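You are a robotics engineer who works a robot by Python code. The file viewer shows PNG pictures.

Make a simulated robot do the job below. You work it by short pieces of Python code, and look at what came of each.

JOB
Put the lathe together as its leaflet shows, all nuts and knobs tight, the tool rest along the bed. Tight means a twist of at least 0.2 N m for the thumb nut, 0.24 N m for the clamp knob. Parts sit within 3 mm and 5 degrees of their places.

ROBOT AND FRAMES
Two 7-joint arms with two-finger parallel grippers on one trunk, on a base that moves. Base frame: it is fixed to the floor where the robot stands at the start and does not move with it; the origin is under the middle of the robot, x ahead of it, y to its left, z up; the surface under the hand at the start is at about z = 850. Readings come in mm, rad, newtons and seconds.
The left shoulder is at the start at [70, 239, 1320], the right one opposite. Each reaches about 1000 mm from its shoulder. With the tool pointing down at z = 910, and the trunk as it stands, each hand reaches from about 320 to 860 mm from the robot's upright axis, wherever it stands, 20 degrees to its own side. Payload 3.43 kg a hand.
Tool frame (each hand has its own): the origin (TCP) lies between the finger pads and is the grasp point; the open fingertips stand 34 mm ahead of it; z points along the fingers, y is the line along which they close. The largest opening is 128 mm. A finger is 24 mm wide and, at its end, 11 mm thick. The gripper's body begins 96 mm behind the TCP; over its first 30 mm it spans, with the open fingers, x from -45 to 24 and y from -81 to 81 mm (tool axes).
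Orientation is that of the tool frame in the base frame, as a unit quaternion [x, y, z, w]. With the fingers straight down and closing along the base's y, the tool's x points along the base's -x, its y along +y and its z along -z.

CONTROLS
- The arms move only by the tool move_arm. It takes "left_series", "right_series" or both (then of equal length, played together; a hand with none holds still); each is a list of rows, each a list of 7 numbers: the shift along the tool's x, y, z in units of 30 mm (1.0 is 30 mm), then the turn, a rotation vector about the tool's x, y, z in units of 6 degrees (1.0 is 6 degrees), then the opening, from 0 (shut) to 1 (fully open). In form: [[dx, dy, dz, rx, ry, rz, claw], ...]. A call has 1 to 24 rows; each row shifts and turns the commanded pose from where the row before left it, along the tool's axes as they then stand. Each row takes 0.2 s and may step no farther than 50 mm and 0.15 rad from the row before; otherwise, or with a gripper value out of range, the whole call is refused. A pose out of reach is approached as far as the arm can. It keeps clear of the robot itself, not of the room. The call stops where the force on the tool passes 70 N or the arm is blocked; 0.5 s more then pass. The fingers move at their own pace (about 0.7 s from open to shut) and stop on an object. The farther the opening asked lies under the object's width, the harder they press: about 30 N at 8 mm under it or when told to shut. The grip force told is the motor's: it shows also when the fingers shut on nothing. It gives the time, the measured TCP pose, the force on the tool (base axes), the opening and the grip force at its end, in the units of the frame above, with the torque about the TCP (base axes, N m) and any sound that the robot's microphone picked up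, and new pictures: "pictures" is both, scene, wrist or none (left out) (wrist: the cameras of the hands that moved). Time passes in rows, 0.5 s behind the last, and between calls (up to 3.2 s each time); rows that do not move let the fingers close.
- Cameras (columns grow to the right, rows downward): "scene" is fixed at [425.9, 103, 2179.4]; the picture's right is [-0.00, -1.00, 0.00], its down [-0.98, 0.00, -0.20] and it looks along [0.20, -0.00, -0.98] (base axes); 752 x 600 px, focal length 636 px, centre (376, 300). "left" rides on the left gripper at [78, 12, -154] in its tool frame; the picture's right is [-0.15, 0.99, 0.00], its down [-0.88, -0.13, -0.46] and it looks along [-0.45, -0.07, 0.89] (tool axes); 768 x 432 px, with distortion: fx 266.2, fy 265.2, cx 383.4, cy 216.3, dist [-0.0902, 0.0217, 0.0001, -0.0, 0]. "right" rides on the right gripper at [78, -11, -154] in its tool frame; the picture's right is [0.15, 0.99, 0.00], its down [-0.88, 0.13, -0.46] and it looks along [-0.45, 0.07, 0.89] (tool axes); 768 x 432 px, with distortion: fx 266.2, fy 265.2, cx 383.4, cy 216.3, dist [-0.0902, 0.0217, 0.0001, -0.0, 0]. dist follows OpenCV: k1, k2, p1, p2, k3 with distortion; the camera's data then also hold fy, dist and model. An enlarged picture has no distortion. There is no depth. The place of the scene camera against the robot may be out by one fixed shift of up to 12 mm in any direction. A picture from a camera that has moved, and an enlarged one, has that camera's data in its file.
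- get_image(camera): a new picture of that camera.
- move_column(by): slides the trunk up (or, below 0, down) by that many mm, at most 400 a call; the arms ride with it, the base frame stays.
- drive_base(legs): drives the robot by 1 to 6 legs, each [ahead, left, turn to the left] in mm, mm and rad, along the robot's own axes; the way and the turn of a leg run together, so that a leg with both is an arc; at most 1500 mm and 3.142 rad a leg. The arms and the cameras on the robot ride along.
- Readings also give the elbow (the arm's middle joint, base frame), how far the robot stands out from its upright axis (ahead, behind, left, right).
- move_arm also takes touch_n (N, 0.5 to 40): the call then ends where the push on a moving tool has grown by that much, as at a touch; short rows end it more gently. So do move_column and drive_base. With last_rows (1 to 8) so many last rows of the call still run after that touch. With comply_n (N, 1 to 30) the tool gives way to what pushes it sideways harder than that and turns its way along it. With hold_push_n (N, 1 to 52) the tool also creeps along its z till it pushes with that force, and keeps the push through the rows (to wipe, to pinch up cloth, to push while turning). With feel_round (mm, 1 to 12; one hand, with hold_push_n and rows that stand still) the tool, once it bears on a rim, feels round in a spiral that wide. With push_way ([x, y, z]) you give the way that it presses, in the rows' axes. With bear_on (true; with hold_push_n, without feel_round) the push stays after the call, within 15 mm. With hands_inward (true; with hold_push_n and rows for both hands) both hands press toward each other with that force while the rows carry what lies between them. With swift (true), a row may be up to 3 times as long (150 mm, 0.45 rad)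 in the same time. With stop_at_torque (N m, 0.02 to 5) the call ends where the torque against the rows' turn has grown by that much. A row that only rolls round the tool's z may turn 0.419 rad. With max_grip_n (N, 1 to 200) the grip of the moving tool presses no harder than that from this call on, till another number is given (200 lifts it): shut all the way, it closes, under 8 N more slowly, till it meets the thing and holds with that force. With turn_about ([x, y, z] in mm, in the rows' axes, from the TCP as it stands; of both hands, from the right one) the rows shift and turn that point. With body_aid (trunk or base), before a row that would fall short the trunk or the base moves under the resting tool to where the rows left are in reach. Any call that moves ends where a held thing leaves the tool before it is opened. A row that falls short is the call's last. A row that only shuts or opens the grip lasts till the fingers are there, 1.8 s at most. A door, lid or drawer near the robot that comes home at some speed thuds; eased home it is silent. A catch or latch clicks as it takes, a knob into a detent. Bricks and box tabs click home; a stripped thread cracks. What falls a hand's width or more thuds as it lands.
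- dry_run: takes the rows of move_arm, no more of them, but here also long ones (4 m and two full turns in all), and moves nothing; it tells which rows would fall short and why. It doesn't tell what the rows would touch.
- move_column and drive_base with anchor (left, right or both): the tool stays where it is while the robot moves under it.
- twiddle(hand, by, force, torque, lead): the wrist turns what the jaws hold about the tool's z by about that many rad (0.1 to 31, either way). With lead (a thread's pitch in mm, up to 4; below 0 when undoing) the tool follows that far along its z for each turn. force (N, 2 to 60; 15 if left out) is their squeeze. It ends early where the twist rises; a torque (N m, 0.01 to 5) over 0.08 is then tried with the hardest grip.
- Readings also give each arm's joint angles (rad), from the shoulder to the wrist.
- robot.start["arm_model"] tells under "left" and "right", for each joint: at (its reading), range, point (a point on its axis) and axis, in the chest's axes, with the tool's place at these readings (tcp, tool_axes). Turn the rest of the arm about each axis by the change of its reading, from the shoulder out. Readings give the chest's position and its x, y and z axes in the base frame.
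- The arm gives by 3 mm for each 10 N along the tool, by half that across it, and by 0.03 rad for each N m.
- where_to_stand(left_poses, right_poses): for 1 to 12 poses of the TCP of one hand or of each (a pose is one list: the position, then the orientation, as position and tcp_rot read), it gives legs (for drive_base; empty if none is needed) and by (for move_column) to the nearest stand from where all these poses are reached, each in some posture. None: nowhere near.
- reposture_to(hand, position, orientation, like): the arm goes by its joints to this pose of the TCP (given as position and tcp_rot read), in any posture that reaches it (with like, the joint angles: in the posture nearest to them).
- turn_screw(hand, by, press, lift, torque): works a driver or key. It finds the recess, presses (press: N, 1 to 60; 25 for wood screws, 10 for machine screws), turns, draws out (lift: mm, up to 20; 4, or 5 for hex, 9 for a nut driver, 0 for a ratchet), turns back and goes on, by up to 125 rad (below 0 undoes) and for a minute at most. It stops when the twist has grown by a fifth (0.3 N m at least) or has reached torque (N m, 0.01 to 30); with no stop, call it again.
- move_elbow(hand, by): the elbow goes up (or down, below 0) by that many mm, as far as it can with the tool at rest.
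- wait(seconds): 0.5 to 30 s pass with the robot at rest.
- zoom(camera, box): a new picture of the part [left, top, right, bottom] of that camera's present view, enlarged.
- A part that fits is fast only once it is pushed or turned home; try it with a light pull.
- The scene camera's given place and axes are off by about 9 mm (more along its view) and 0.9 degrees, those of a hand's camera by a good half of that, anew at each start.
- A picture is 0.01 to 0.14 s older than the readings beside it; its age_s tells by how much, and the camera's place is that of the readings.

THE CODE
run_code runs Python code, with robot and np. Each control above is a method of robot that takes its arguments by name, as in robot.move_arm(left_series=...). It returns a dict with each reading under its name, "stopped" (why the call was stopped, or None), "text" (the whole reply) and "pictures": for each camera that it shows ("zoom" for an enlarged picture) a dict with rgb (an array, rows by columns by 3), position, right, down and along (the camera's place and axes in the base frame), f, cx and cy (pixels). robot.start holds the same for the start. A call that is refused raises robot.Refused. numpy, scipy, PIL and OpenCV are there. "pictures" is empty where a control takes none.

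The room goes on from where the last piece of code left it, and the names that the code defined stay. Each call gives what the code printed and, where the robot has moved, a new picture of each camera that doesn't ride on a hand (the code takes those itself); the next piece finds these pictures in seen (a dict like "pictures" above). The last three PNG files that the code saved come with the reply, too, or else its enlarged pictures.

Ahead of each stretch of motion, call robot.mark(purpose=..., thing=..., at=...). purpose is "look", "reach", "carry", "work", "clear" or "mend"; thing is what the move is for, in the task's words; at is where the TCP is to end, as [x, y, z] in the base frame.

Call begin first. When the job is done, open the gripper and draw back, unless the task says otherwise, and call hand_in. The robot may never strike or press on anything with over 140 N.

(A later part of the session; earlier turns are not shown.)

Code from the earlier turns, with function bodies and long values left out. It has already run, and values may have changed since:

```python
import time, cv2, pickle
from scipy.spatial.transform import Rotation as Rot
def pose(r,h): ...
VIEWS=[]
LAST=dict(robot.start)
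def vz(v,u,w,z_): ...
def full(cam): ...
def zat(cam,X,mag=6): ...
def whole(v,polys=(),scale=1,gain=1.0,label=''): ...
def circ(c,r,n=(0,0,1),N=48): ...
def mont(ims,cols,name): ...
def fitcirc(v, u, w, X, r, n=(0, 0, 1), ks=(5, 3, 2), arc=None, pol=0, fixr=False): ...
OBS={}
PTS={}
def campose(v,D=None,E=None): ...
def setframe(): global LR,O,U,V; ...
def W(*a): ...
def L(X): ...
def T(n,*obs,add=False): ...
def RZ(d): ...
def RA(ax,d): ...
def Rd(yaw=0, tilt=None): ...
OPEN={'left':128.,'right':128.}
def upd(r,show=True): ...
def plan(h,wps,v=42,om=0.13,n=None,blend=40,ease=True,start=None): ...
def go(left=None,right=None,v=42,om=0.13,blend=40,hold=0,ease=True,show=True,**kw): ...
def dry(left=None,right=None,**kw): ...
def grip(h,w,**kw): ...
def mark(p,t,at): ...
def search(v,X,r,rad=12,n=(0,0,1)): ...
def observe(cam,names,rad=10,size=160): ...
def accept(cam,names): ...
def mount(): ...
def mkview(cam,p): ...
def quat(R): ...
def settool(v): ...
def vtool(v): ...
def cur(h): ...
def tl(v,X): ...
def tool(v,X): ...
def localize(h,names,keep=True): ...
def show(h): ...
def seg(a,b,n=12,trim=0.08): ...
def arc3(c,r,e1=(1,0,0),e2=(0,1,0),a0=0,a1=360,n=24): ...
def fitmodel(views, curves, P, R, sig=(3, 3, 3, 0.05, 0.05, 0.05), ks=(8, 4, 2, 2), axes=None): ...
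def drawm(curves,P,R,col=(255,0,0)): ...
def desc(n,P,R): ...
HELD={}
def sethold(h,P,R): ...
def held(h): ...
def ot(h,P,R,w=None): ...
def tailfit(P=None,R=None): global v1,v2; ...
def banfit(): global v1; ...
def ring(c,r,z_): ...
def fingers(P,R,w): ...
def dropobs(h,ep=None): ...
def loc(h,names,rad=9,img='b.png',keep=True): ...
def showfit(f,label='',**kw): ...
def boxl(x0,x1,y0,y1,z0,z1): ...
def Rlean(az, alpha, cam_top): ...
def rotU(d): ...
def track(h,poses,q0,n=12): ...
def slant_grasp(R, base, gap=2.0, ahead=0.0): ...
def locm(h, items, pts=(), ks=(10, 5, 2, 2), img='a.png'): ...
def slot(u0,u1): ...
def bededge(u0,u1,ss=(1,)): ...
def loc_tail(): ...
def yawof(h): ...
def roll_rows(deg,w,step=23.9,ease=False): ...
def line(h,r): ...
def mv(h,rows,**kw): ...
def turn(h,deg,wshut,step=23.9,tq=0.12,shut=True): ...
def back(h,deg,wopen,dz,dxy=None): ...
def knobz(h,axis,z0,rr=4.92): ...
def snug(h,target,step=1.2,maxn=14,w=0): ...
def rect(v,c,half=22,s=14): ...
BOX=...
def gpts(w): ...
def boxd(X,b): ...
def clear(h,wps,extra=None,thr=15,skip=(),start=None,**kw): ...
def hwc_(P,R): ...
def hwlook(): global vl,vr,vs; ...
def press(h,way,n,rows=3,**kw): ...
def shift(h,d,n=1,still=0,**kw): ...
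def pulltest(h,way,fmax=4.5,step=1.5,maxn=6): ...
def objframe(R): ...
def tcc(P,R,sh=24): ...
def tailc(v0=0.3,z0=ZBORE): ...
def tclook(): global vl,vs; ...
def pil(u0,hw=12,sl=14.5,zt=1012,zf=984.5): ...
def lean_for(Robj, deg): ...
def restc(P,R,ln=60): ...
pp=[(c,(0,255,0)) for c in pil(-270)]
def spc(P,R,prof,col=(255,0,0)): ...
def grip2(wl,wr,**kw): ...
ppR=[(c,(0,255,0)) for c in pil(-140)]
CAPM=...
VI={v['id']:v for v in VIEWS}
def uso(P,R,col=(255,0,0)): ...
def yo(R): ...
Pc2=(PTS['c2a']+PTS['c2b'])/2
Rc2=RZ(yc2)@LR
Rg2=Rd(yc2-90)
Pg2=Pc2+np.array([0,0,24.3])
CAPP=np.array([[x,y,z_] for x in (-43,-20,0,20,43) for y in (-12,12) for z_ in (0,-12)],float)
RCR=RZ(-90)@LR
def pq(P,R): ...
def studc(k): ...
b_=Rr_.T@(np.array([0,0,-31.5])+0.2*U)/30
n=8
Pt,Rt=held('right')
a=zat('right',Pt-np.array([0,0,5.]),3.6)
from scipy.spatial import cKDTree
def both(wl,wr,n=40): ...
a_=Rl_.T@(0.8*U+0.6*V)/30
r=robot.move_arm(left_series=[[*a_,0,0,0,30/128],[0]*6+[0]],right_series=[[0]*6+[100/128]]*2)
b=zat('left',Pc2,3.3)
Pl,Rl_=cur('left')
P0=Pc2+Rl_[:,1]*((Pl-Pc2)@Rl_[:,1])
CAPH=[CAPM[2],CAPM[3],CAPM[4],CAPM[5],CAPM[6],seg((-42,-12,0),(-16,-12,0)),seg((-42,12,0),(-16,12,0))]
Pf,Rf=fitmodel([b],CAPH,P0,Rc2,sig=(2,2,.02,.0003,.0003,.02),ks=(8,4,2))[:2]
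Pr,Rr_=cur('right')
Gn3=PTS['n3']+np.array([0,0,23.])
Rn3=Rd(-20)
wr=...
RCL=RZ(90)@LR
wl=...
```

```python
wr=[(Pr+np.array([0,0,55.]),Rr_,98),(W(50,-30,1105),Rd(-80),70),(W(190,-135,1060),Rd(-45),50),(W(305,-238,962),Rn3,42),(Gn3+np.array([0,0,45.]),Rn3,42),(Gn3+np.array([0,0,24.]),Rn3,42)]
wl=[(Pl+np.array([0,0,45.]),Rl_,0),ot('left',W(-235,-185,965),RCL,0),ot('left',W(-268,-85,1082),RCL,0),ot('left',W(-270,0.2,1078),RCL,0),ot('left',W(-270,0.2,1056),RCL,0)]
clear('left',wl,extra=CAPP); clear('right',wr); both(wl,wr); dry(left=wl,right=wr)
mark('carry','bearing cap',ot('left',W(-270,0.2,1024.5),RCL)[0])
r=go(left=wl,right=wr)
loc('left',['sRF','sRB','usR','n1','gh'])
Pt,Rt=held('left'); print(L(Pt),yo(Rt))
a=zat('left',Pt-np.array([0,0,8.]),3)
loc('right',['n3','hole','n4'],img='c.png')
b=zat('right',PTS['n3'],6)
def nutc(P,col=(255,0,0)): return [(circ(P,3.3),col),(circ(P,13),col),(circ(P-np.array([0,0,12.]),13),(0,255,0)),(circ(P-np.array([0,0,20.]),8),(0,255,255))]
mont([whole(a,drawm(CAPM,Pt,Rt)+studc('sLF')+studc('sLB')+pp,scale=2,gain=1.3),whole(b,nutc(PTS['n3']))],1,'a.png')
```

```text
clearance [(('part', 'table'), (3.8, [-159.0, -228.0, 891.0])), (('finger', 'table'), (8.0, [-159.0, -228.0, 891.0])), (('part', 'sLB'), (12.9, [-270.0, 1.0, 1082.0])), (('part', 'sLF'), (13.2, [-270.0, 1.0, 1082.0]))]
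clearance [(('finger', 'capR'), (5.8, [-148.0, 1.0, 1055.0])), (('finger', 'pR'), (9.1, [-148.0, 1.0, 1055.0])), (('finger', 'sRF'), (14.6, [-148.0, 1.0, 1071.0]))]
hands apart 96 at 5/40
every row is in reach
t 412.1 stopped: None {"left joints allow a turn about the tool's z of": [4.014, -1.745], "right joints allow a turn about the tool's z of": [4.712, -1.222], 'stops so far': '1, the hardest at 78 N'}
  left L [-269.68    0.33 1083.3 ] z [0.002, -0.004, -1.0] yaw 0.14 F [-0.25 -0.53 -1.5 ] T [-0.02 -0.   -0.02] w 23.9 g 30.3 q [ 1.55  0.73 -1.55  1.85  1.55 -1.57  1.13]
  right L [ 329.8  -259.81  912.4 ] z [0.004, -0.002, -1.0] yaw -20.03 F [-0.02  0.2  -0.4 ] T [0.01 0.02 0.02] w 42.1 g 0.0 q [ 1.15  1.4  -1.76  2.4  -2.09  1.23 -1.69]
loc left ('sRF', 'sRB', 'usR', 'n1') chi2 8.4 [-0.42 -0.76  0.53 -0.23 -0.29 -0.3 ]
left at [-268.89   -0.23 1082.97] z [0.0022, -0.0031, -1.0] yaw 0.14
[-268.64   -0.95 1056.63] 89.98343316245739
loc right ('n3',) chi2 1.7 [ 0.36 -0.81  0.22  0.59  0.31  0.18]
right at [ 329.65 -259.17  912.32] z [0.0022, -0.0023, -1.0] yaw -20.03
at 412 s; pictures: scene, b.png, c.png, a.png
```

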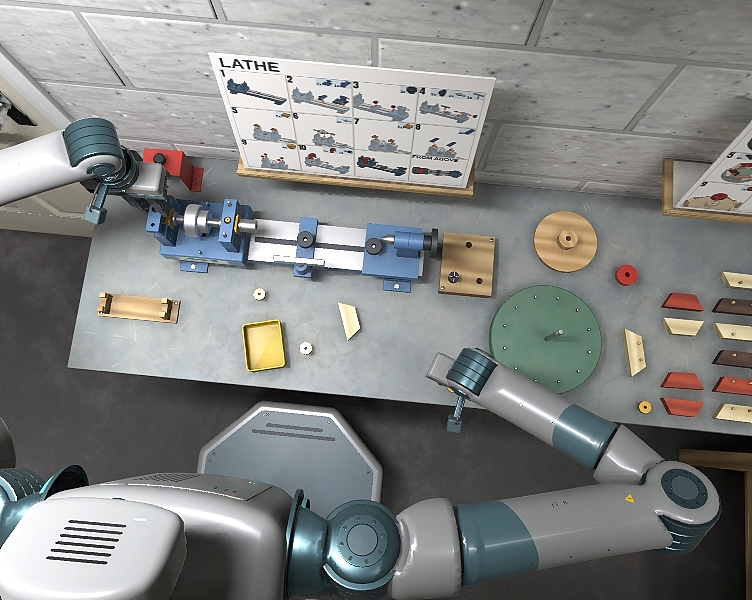

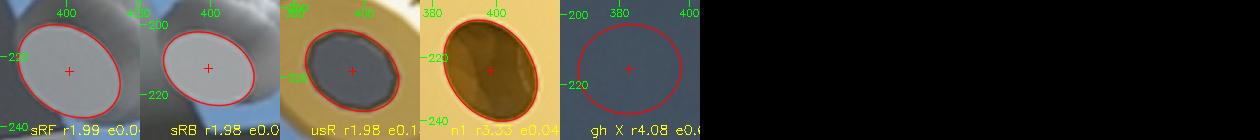

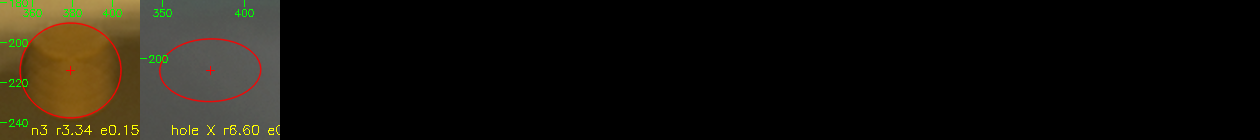

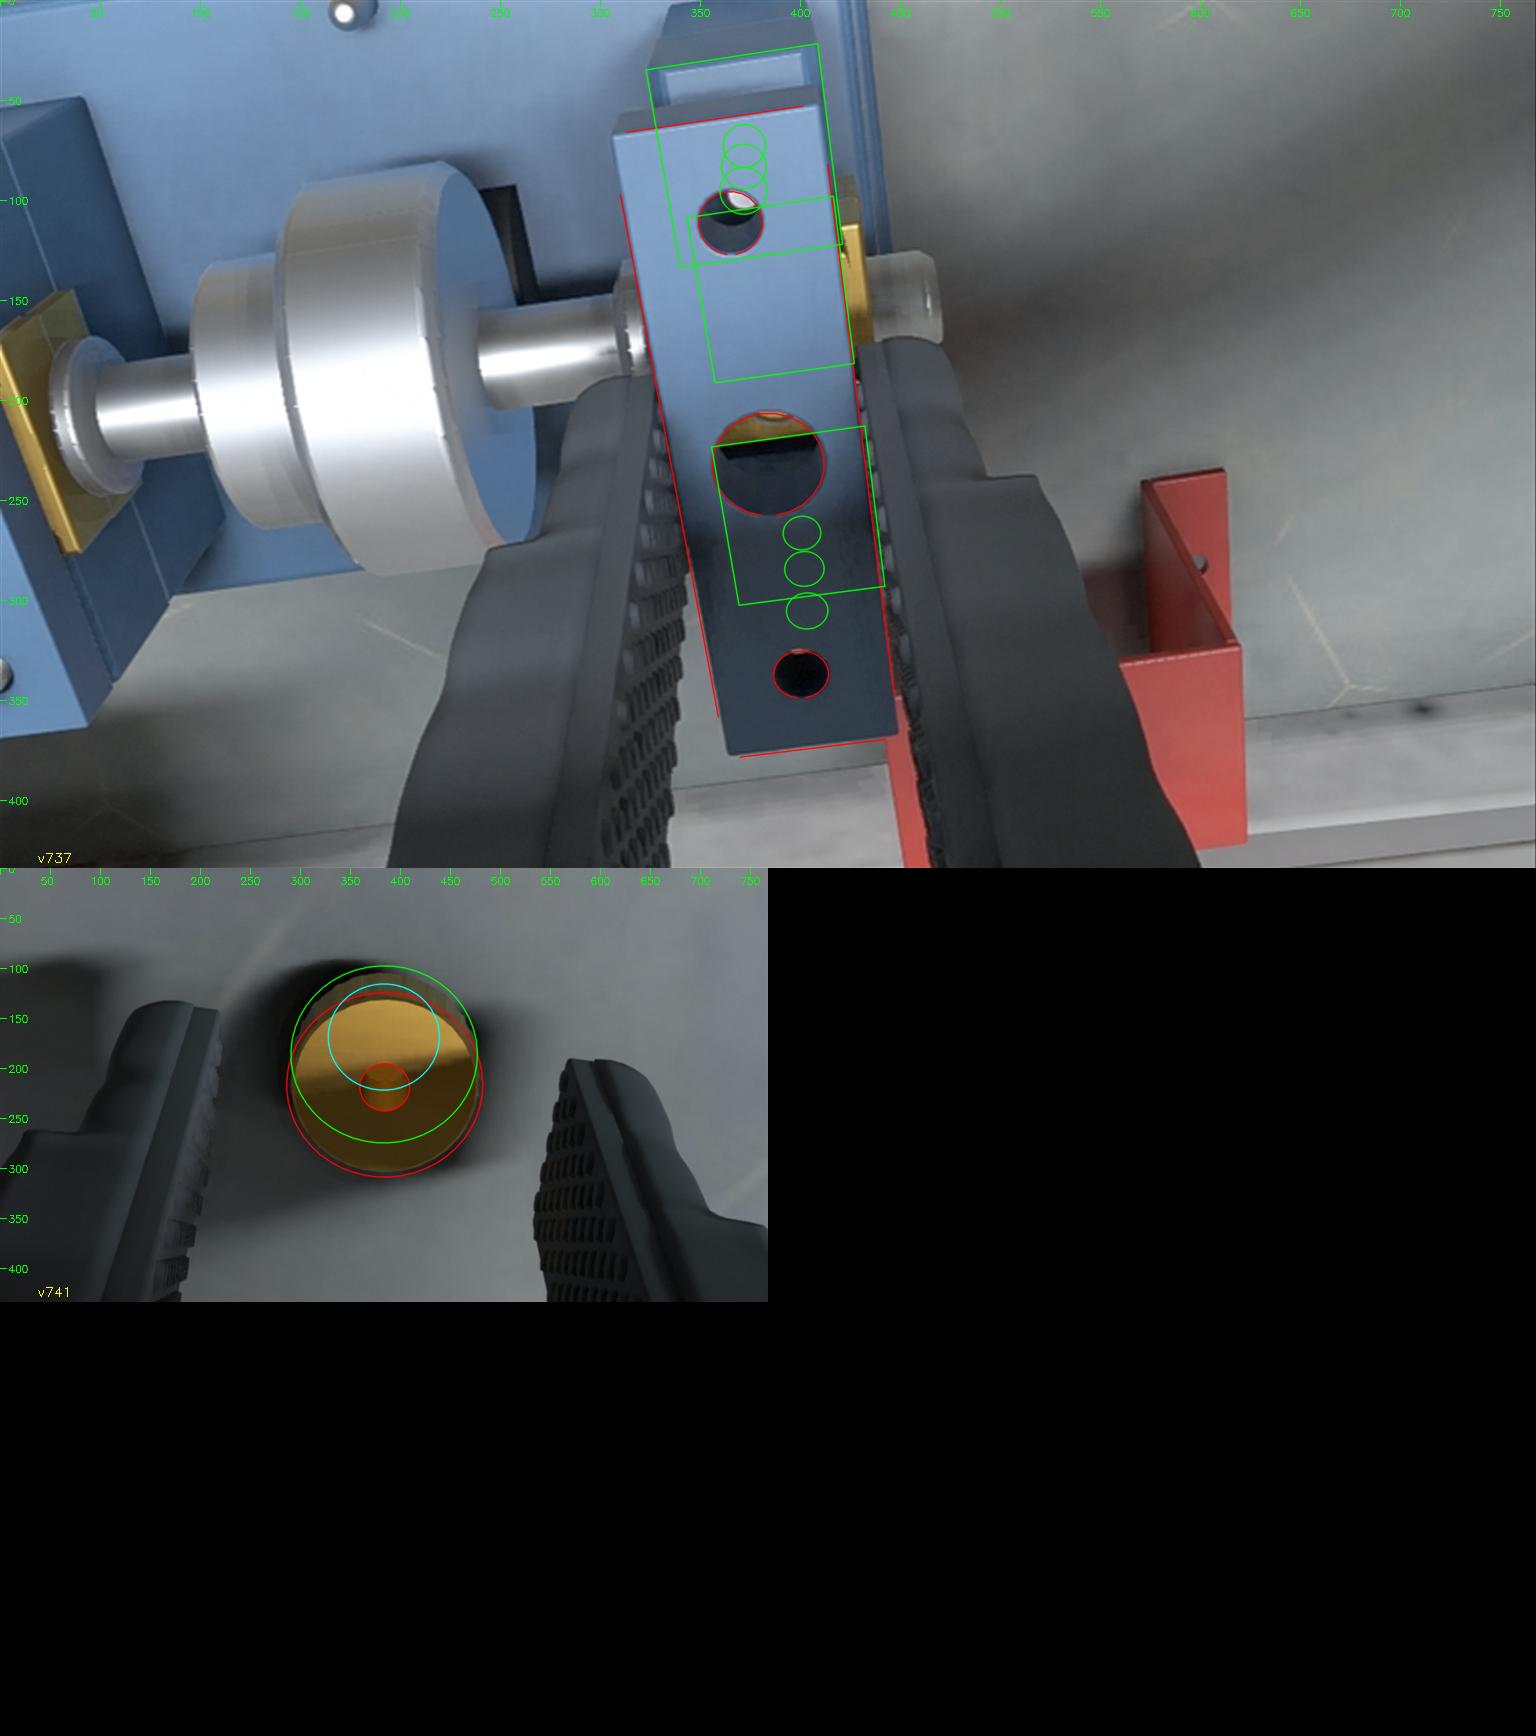

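```python
wl=[ot('left',W(-269.7,0.35,1052.5),RCL,0),ot('left',W(-269.7,0.35,1023.2),RCL,0)]
wr=[(Gn3+np.array([0,0,15.]),Rn3,40),(Gn3,Rn3,38)]
r=go(left=wl,right=wr,v=4,blend=1.5,touch_n=8)
loc('left',['sRF','sRB','sLF','sLB','n1'])
Pt,Rt=held('left'); print(L(Pt),yo(Rt))
a=zat('left',Pt-np.array([0,0,0.]),3)
loc('right',['n3'],img='c.png')
def nutc(P,col=(255,0,0)): return [(circ(P,3.3),col),(circ(P,12),col),(circ(P-np.array([0,0,12.]),12),(0,255,0))]
b=zat('right',PTS['n3'],6)
mont([whole(a,drawm(CAPM,Pt,Rt)+studc('sLF')+studc('sLB'),gain=1.3),whole(b,nutc(PTS['n3']))],2,'a.png')
```

```text
t 414.4 stopped: None {"left joints allow a turn about the tool's z of": [4.014, -1.92], "right joints allow a turn about the tool's z of": [4.712, -1.396], 'stops so far': '1, the hardest at 78 N'}
  left L [-270.73    1.73 1050.2 ] z [0.002, -0.004, -1.0] yaw 0.14 F [-0.38 -0.24  1.4 ] T [-0.03 -0.05  0.01] w 23.9 g 30.0 q [ 1.5   0.72 -1.57  1.84  1.51 -1.54  1.12]
  right L [ 329.14 -261.18  891.6 ] z [-0.001, 0.004, -1.0] yaw -20.03 F [-0.45  0.46  0.3 ] T [ 0.01 -0.02  0.01] w 38.5 g 0.1 q [ 1.1   1.38 -1.78  2.38 -2.15  1.19 -1.68]
loc left ('sRF', 'sRB', 'sLF', 'sLB', 'n1') chi2 3.2 [-0.99  0.01 -0.1  -0.4  -0.7   0.47]
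left at [-269.75    1.83 1050.69] z [0.0032, -0.0026, -1.0] yaw 0.14
[-269.47    1.13 1024.35] 89.98057543520544
loc right ('n3',) chi2 0.3 [ 0.27 -0.17  0.14  0.15  0.25  0.03]
right at [ 329.34 -260.83  892.98] z [-0.0006, 0.0039, -1.0] yaw -20.02
at 414 s; pictures: scene, b.png, c.png, a.png
```

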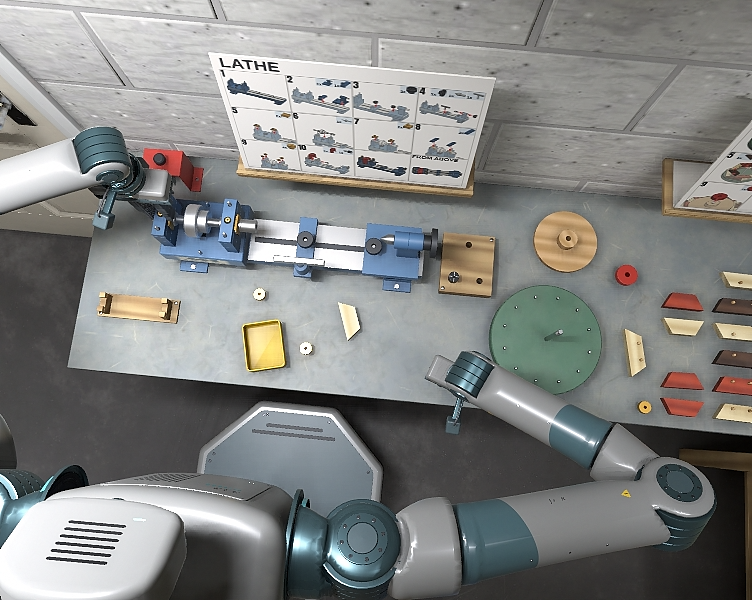

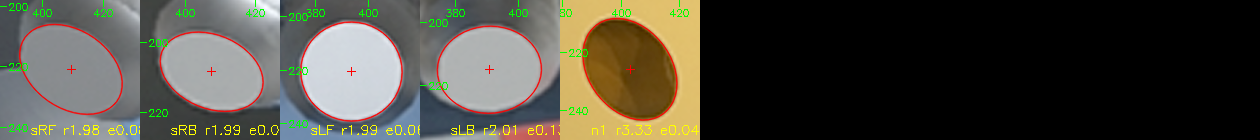

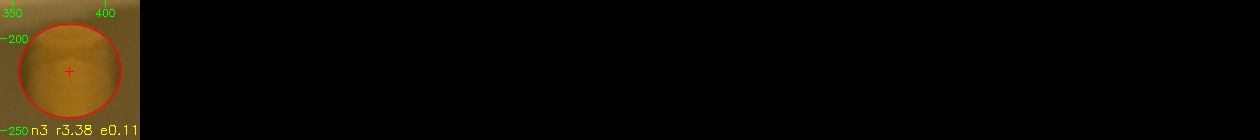

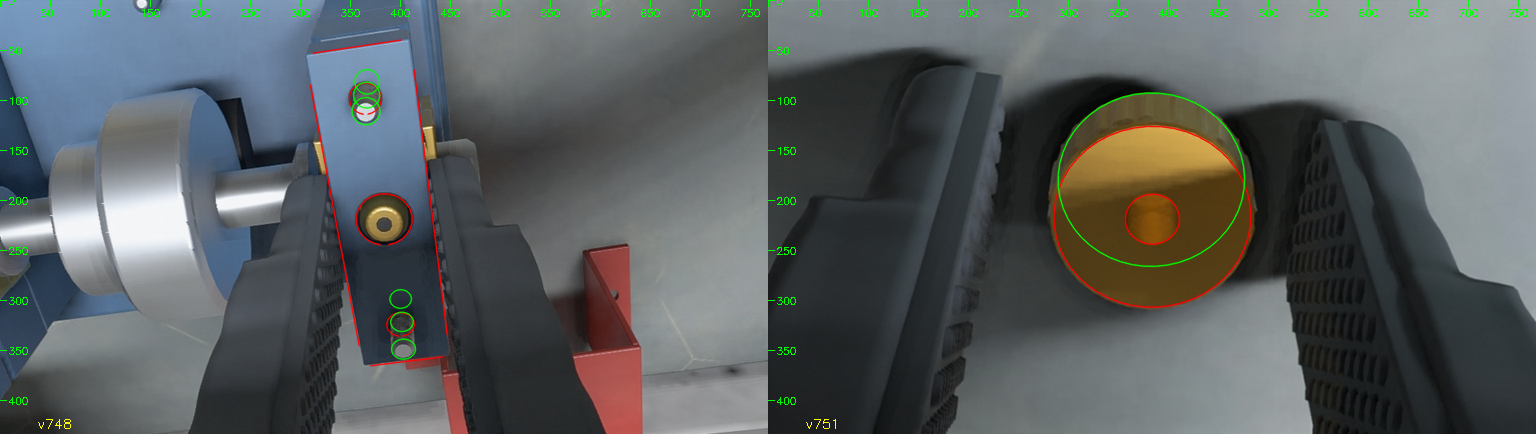

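```python
BOX['capL']=(-282,-258,-43,43,1012,1024.5)
mark('reach','thumb nut',Gn3)
Rr_=pose(LAST,'right')[1]; b_=Rr_.T@(0.6*V+np.array([0,0,-0.8]))/30
r=robot.move_arm(left_series=[[0]*6+[38/128]]*2,right_series=[[*b_,0,0,0,32/128],[0]*6+[0]])
OPEN['left']=38; OPEN['right']=0; upd(r,False); line('left',r); line('right',r)
def nuthold(h,X,img='a.png'):
    P,R=cur(h); X0=X+R[:,1]*((P-X)@R[:,1])
    v=zat(h,X0,6)
    Pf,Rf=fitmodel([v],[arc3((0,0,0),3.35)],X0,LR,sig=(2,2,.01,.0001,.0001,.0001),ks=(10,5,2))[:2]
    Rn=RZ(0)@Rd(0); 
    HELD[h]=(R.T@(Pf-P),np.diag([1.,-1,-1])); print('nut in hand',HELD[h][0])
    mont([whole(v,nutc(Pf),gain=1.3)],1,img)
def nt(h,P,yaw,w=0):
    R=Rd(yaw); return (np.asarray(P)-R@HELD[h][0],R,w)
nuthold('right',PTS.pop('n3'))
NUTP=np.concatenate([circ(np.array([0,0,z_]),r_,N=8) for z_,r_ in ((0,13),(-12,13),(-20,8))])
up=lambda d: np.array([0,0,float(d)])
Pl,Rl_=cur('left'); Pr,Rr_=cur('right')
Gn2=PTS['n2']+up(23); Rn2=Rd(0)
wl=[(Pl+up(45),Rl_,38),(W(-235,-130,1090),Rd(0),40),(W(-30,-215,975),Rn2,42),(Gn2+up(50),Rn2,42),(Gn2+up(24),Rn2,42)]
sb=PTS['sRB']
wr=[(Pr+up(40),Rr_,0),nt('right',W(270,-130,1000),-10),nt('right',W(170,-50,1085),5),nt('right',W(-90,25,1092),40),nt('right',sb+up(48),45),nt('right',sb+up(25),45)]
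clear('left',wl+[(Gn2,Rn2,40)]); clear('right',wr,extra=NUTP); both(wl,wr); dry(left=wl+[(Gn2,Rn2,40)],right=wr)
```

```text
t 415.3 yaw 0.1 L [-269.54    0.95 1048.3 ] F [-0.69  0.83  0.4 ] Tz -0.02 w 37.9 g 0  
   t 415.3 yaw -20.0 L [ 329.84 -260.21  891.7 ] F [-1.22 -0.83  1.2 ] Tz 0.00 w 23.6 g 30  
  fit dx [0.37 0.69 0.  ] drot(deg) [ 0. -0.  0.] med err 0.15
nut in hand [-0.6  -0.11 23.58]
clearance [(('finger', 'spin'), (6.8, [-270.0, 1.0, 1053.0])), (('finger', 'capL'), (6.9, [-270.0, 1.0, 1053.0])), (('finger', 'table'), (9.0, [18.0, -213.0, 891.0])), (('finger', 'pL'), (9.8, [-270.0, 1.0, 1053.0])), (('finger', 'bossL'), (12.9, [-270.0, 1.0, 1053.0]))]
clearance [(('part', 'table'), (4.0, [329.0, -260.0, 896.0])), (('part', 'sRB'), (5.9, [-140.0, 31.0, 1087.0])), (('finger', 'table'), (13.5, [329.0, -260.0, 896.0]))]
hands apart 69 at 30/40
every row is in reach
at 415 s; pictures: scene, a.png
```

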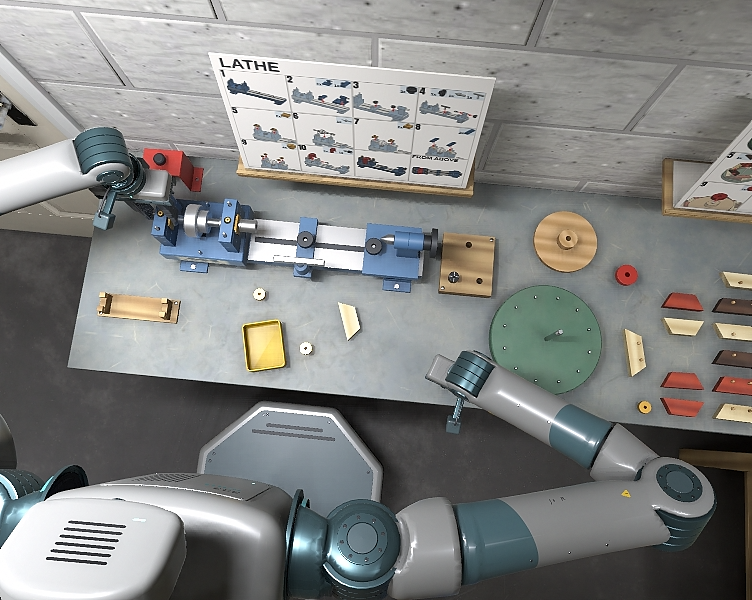

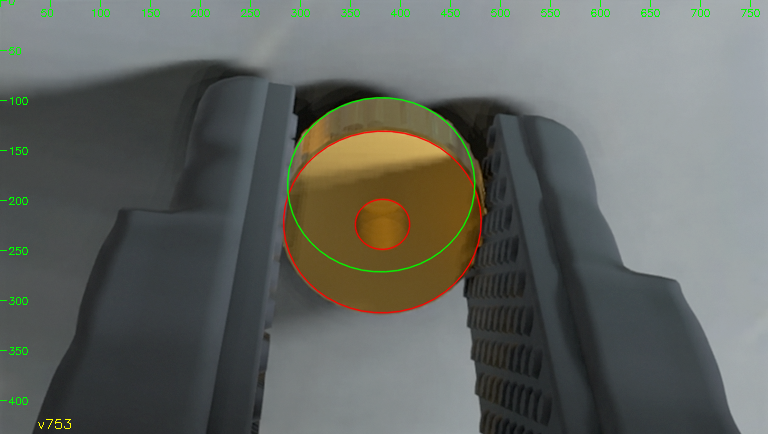

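```python
mark('carry','thumb nut',sb+up(32))
r=go(left=wl,right=wr)
loc('right',['sRF','sLF','sLB','usR','usL'])
Pt,Rt=held('right'); print(L(Pt),L(sb))
a=zat('right',Pt-up(25),4)
loc('left',['n2'],img='c.png')
b=zat('left',PTS['n2'],6)
mont([whole(a,nutc(Pt)+studc('sRB')+studc('sRF')+drawm(CAPM,W(-140,0,1024.5),RCL,(255,255,0)),scale=1.6,gain=1.3),whole(b,nutc(PTS['n2']))],1,'a.png')
```

```text
t 420.3 stopped: None {"left joints allow a turn about the tool's z of": [5.061, -1.222], "right joints allow a turn about the tool's z of": [5.585, -0.349], 'stops so far': '1, the hardest at 78 N'}
  left L [  19.13 -213.03  916.3 ] z [0.004, 0.006, -1.0] yaw 0.14 F [-0.61  0.04  0.  ] T [ 0.   -0.02  0.  ] w 41.1 g 0.1 q [ 1.26  0.07 -1.76  2.02  1.19 -1.52  1.99]
  right L [-139.68   27.33 1084.5 ] z [0.002, -0.004, -1.0] yaw 45.24 F [-0.04  1.3  -0.1 ] T [-0.02  0.01 -0.01] w 23.6 g 29.7 q [ 1.55  0.08 -1.54  1.4  -1.59  1.6  -2.61]
loc right ('sRF', 'sLF', 'usR', 'usL') chi2 20.0 [-0.29 -1.23  0.75  0.43 -0.35 -0.38]
right at [-139.71   28.58 1084.1 ] z [0.0018, -0.0022, -1.0] yaw 45.29
[-140.02   29.03 1060.52] [-139.93   31.18 1038.75]
loc left ('n2',) chi2 0.5 [ 0.29  0.38  0.09 -0.26  0.22 -0.12]
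left at [  19.78 -213.1   916.28] z [0.0034, 0.0067, -1.0] yaw 0.16
at 420 s; pictures: scene, b.png, c.png, a.png
```

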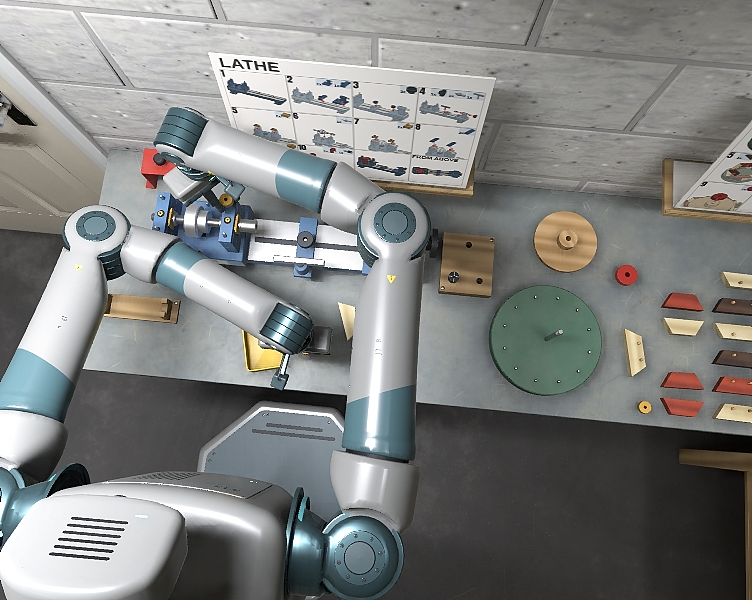

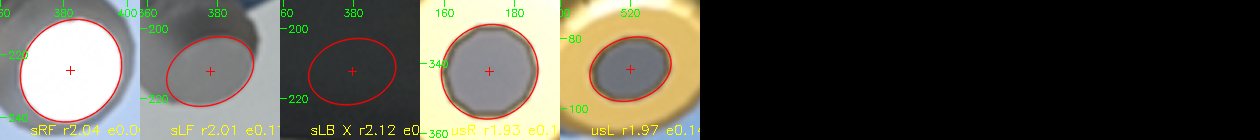

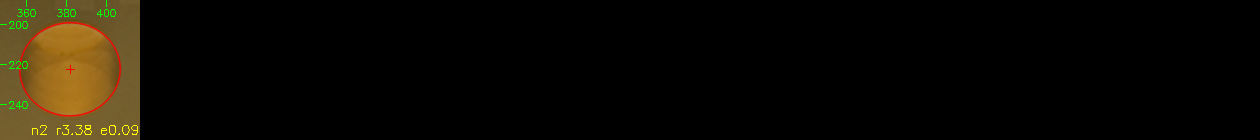

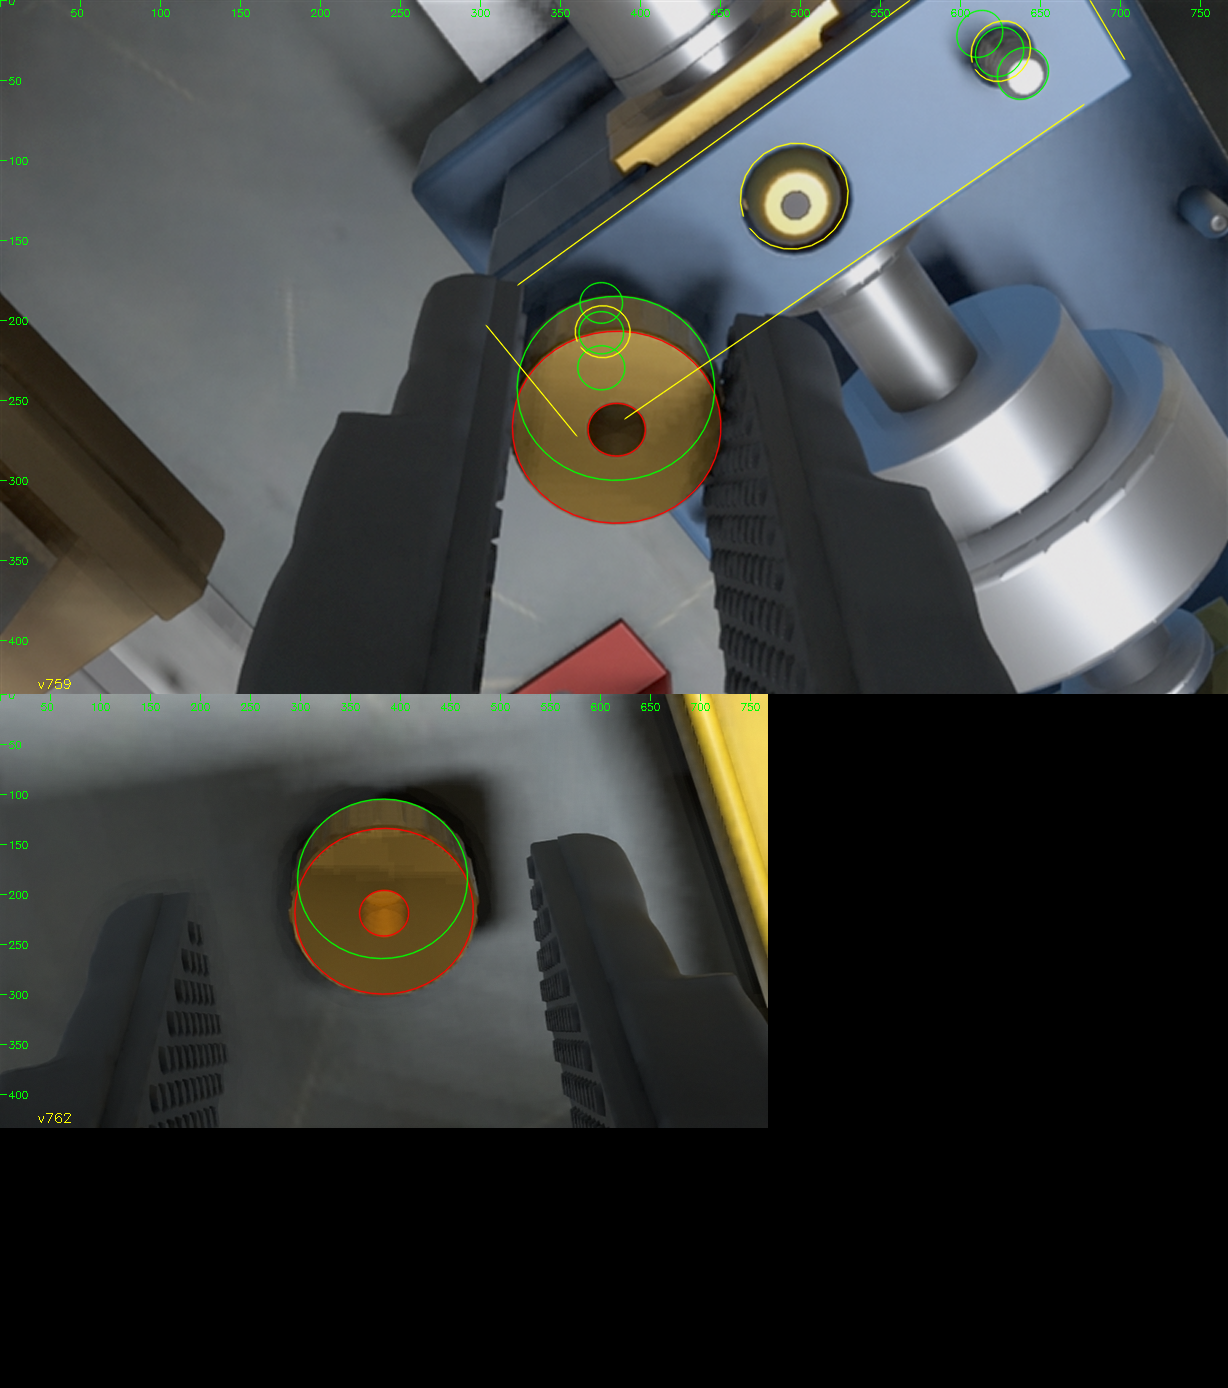

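```python
for k in ('usR','usL'):
    ob=OBS[k]; print(k,len(ob),[o[0]['id'] if isinstance(o[0],dict) else o[0] for o in ob])
loc('right',['sRF','sLF','n1'])
print(L(held('right')[0]))
for k in ('usR','usL'):
    v=zat('right',PTS[k],6); f=fitcirc(v,*search(v,PTS[k],1.95,20),PTS[k],1.95,ks=(3,2))
    s=zat('scene',PTS[k],6)
    g=fitcirc(s,*search(s,PTS[k],1.95,6),PTS[k],1.95,ks=(2,2))
    X=T(k+'_',(v,*f['uv']),(s,*g['uv']),*[o for o in OBS[k] if o[0]['cam']=='left'])
```

```text
usR 2 [734, 756]
usL 1 [758]
loc right ('sRF', 'sLF', 'n1') chi2 2.4 [-0.63 -0.84 -0.91  0.36 -0.5  -0.3 ]
right at [-139.42   28.58 1084.14] z [0.0022, -0.0025, -1.0] yaw 45.20
[-139.72   29.02 1060.56]
usR_ [-139.65    0.18 1028.68] [0.04, 0.02, 0.03]
usL_ [-269.65    0.6  1028.64] [0.0, 0.0]
at 420 s; pictures: b.png
```

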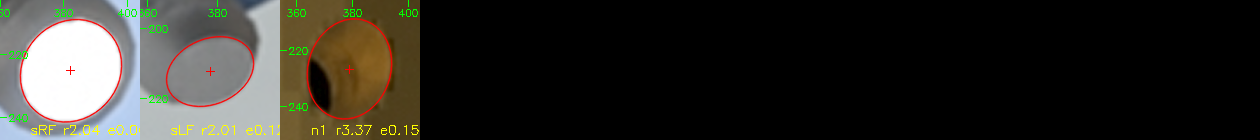

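```python
PTS['usR']=W(-139.65,0.18,1028.68); PTS['usL']=W(-269.65,0.6,1028.64)
wr=[nt('right',sb+up(21.8),45),nt('right',sb+up(5.0),45)]
wl=[(Gn2,Rn2,38)]
r=go(left=wl,right=wr,v=2.6,blend=0.8,touch_n=5)
loc('right',['sRF','sLF','usR','usL'])
Pt,Rt=held('right'); print(L(Pt),L(sb))
a=zat('right',Pt-up(10),5)
loc('left',['n2'],img='c.png')
mont([whole(a,nutc(Pt)+studc('sRB'),scale=1.6,gain=1.3)],1,'a.png')
```

```text
t 423.1 stopped: stopped in row 11 (right hand): the force on the tool changed by as much as was asked; the commanded pose now lies on the row's line, as far along as the tool got {"left joints allow a turn about the tool's z of": [5.061, -1.396], "right joints allow a turn about the tool's z of": [5.585, -0.349], 'stops so far': '1, the hardest at 78 N', 'stopped in row 11 (right hand)': "the force on the tool changed by as much as was asked; the commanded pose now lies on the row's line, as far along as the tool got"}
  left L [  17.51 -211.89  893.4 ] z [0.004, -0.002, -1.0] yaw -0.33 F [-0.69  0.83 -0.9 ] T [-0.03  0.02  0.01] w 39.0 g 0.1 q [ 1.23  0.08 -1.78  1.98  1.16 -1.5   1.95]
  right L [-140.05   30.81 1072.9 ] z [0.001, -0.006, -1.0] yaw 45.14 F [ 0.12 -0.19  0.4 ] T [-0.01  0.03  0.  ] w 23.7 g 29.7 q [ 1.54  0.07 -1.55  1.39 -1.61  1.59 -2.62]
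loc right ('sRF', 'sLF', 'usR', 'usL') chi2 2.4 [-0.82  0.19 -0.88 -0.24 -0.09 -0.5 ]
right at [-139.34   30.68 1073.12] z [0.0015, -0.0047, -1.0] yaw 45.19
[-139.65   31.07 1049.54] [-139.93   31.18 1038.75]
loc left ('n2',) chi2 0.1 [-0.04  0.21 -0.04 -0.16 -0.04 -0.07]
left at [  17.33 -211.5   892.98] z [0.0029, -0.0017, -1.0] yaw -0.33
at 423 s; pictures: scene, b.png, c.png, a.png
```

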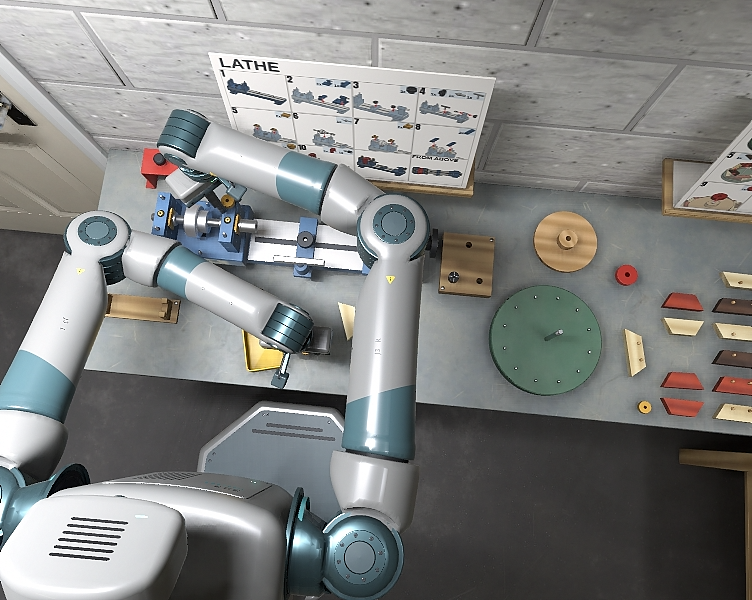

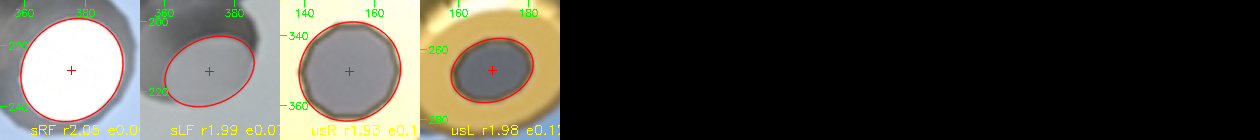

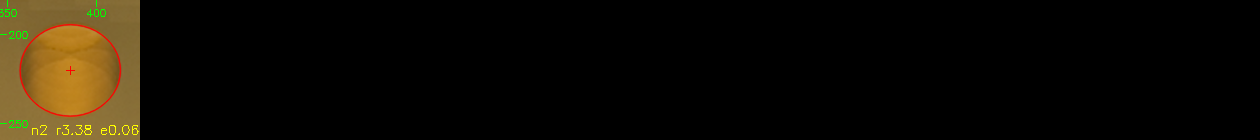

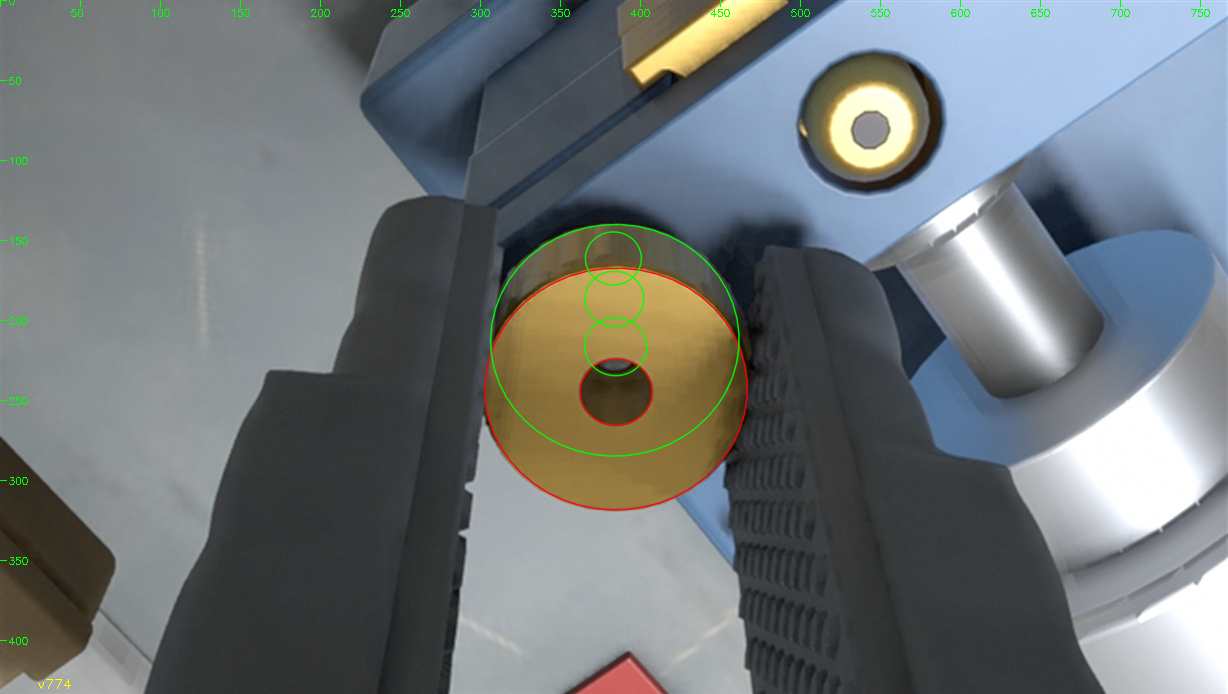

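```python
mark('work','thumb nut',cur('right')[0]-up(5))
r=robot.twiddle(hand='right',by=31,lead=1.15,torque=0.28)
upd(r); print(r['text'][:1500])
OPEN['right']=r['right_grip_width']
```

```text
t 482.1 stopped: None {'stops so far': '1, the hardest at 78 N', 'fingers rolled': 20.944, 'strokes': 7}
  left L [  16.79 -210.86  892.1 ] z [0.004, -0.002, -1.0] yaw -0.33 F [ 0.03 -0.3  -0.3 ] T [ 0.01  0.02 -0.01] w 39.0 g 0.1 q [ 1.23  0.08 -1.78  1.98  1.16 -1.5   1.95]
  right L [-140.66   29.94 1069.  ] z [-0.002, -0.003, -1.0] yaw 105.31 F [-0.4  -0.04  0.3 ] T [ 0.   -0.01 -0.01] w 37.6 g 0.0 q [ 1.51  0.07 -1.51  1.39 -1.64  1.61  2.62]
clock: 482.1
left_position: [580.2, 259.7, 892.1]
left_tcp_rot: [0.055, 0.998, -0.002, -0.001]
left_force: [-0.3, 0.0, -0.3]
left_mean force: [0.28, -0.05, -0.18]
left_wrist_torque: [0.02, -0.01, -0.01]
left_grip_width: 39.0
left_grasp_force: 0.1
left_joint angles: [1.225, 0.084, -1.784, 1.983, 1.155, -1.496, 1.95]
left_elbow: [704.5, 568.5, 1166.3]
right_position: [836.1, 391.2, 1069.0]
right_tcp_rot: [0.762, -0.647, -0.002, 0.0]
right_force: [0.0, 0.4, 0.3]
right_mean force: [0.1, 0.04, -0.09]
right_wrist_torque: [-0.01, 0.0, -0.01]
right_grip_width: 37.6
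right_grasp_force: 0.0
right_joint angles: [1.511, 0.073, -1.511, 1.391, -1.642, 1.613, 2.618]
right_elbow: [682.5, 86.9, 1296.5]
trunk travel left (down, up): [-800.0, 140.0]
robot x, y, heading: [208.0, 377.5, -0.106]
stands out: [690.0, 299.0, 318.0, 311.0]
chest position: [218.4, 377.6, 1320.4]
chest axes: [[0.9943, -0.1068, -0.0045], [0.1068, 0.9943, 0.0], [0.0045, -0.0005, 1.0]]
stops so far: 1, the hardest at 78 N
fingers rolled: 20.944
strokes: 7
at 482 s; pictures: scene
```

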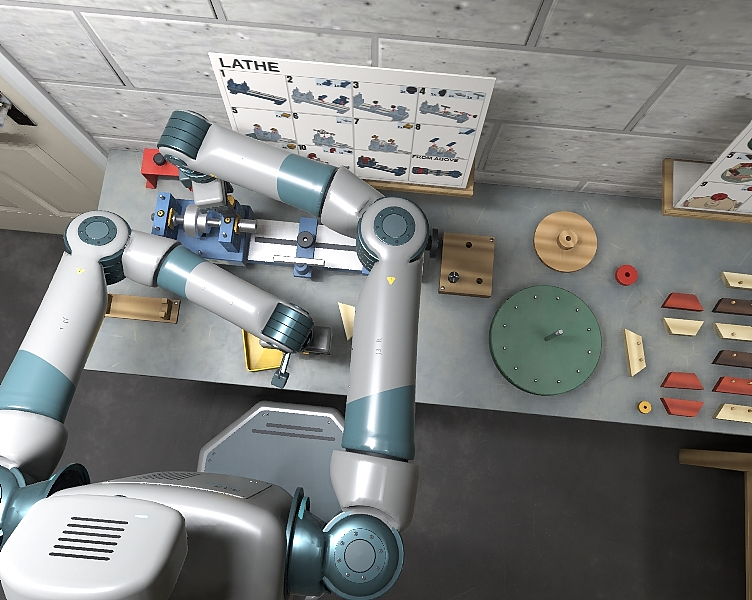

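```python
s_now=full('scene')
old=[v for v in VIEWS if v['cam']=='scene' and v['f']<700 and v['rgb'].shape[:2]==(600,752)]
o=VI[498] if 498 in VI else old[-2]
def shiftof(a,b,box):
    x0,y0,x1,y1=box
    A_=cv2.cvtColor(a['rgb'][y0:y1,x0:x1].astype(np.uint8),cv2.COLOR_RGB2GRAY).astype(np.float32); B_=cv2.cvtColor(b['rgb'][y0:y1,x0:x1].astype(np.uint8),cv2.COLOR_RGB2GRAY).astype(np.float32)
    return cv2.phaseCorrelate(A_,B_)
print(o['id'],shiftof(o,s_now,(205,48,330,110)),shiftof(o,s_now,(400,70,500,170)))
def nutz(h,S,z0,img='a.png',show_=True):
    X=np.array([S[0],S[1],z0]); v=zat(h,X,6)
    f=fitcirc(v,*search(v,X,3.35,25),X,3.35,ks=(3,2))
    t,C=campose(v); d=vz(v,*f['uv'],z0)-t
    s_=((S[:2]-t[:2])@d[:2])/(d[:2]@d[:2]); Y=t+s_*d
    print('nut top z %.2f  lateral miss %.2f r %.2f'%(Y[2],np.linalg.norm(Y[:2]-S[:2]),f['r']))
    if show_: mont([whole(v,nutc(np.array([S[0],S[1],Y[2]])),gain=1.3)],1,img)
    return Y[2]
loc('right',['sRF','sLF','sLB','usR','usL'])
nutz('right',sb,1045.3)
```

```text
498 ((0.4923050588777258, 0.0002587223897769775), 0.9996845126748085) ((0.0020662612409338976, 0.003991680883650872), 1.001156058382988)
loc right ('sRF',) chi2 0.6 [-0.44 -0.34  0.06  0.2  -0.29 -0.22]
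right at [-140.29   31.13 1069.23] z [-0.0015, -0.0019, -1.0] yaw 105.30
nut top z 1045.73  lateral miss 0.08 r 3.33
at 482 s; pictures: b.png, a.png
```

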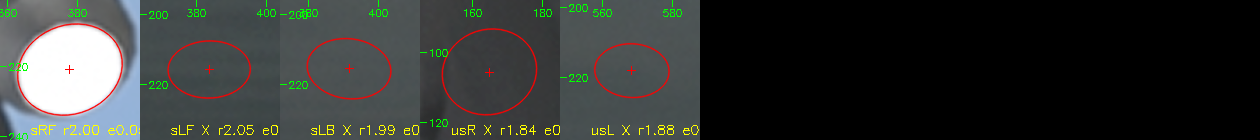

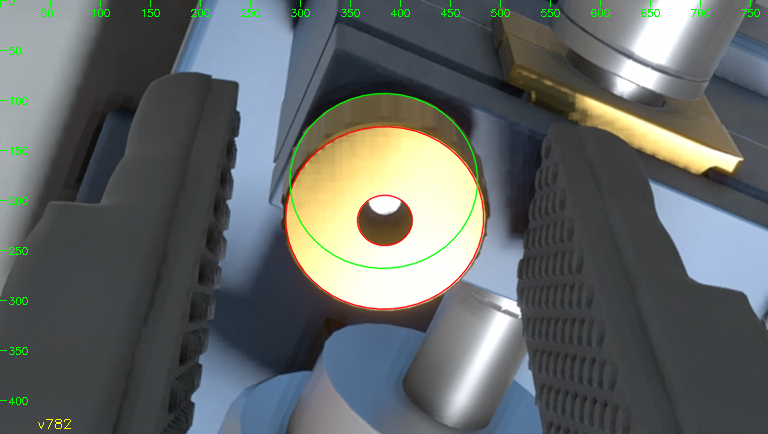

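```python
def rr(deg,w,step=23.9):
    n=int(np.ceil(abs(deg)/step)); return [[0,0,0,0,0,deg/n/6,w/128]]*n
def rewind(h,deg,w,d1=None,d2=None):
    """open, roll back by deg; world shifts d1 at the start and d2 at the end"""
    R=pose(LAST,h)[1]; rows=[]
    if OPEN[h]<w-3: rows.append([0]*6+[w/128])
    rest=deg; 
    if d1 is not None: rows.append([*(R.T@d1/30),0,0,-8/6,w/128]); rest-=8
    if d2 is not None: rest-=8
    rows+=rr(-rest,w)
    if d2 is not None:
        Rn=R@Rot.from_euler('z',-(deg-8),degrees=True).as_matrix()
        rows.append([*(Rn.T@d2/30),0,0,-8/6,w/128])
    return rows
def stroke(h,deg,step=16,tq=0.1,pre=()):
    if len(pre): r=mv(h,list(pre)+[[0]*6+[0]])
    else: r=mv(h,[[0]*6+[0]])
    y0=r[h+'_joint angles'][6]
    r=mv(h,rr(deg,0,step),stop_at_torque=tq); line(h,r)
    print('   turned %.1f'%np.degrees(r[h+'_joint angles'][6]-y0)); return r
aw=-1.0*U-2.8*V
P,R=cur('right'); cor=np.r_[(sb-P)[:2],-0.9]
r=stroke('right',190,pre=rewind('right',300,38,aw,-aw+cor))
```

```text
t 489.3 yaw -144.9 L [-138.93   29.72 1068.4 ] F [ 0.36 -1.47 -1.3 ] Tz -0.02 w 23.6 g 30  
   turned 190.5
at 489 s; pictures: scene
```

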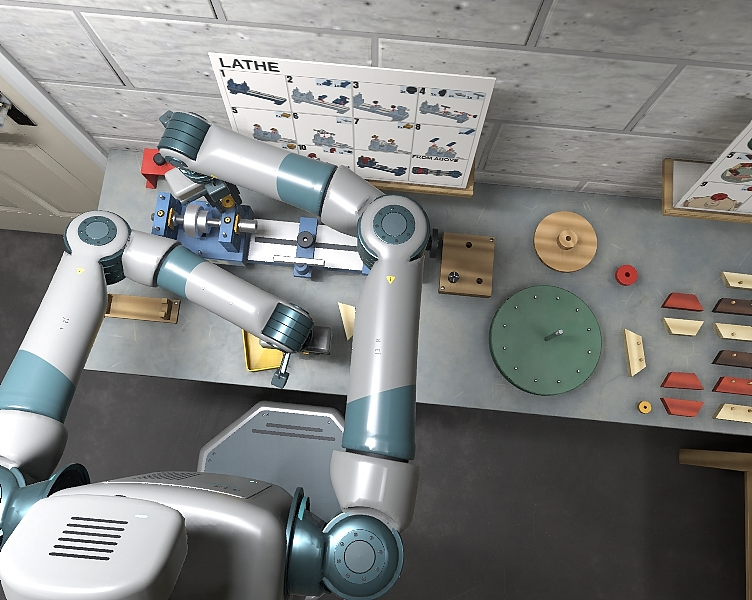

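```python
r=stroke('right',190,step=12,tq=0.1,pre=rewind('right',190,36,None,np.array([0,0,-0.5])))
print(r['right_wrist_torque'], r.get('right_mean force'))
```

```text
t 494.5 yaw -25.1 L [-140.98   32.02 1068.6 ] F [-0.39 -0.14  0.8 ] Tz -0.11 w 22.3 g 30 stopped in row 8 (right hand): the torque grew by the amount asked; the commanded pose is now the measured one 
   turned 70.4
[-0.03, 0.0, -0.11] None
at 494 s; pictures: scene
```

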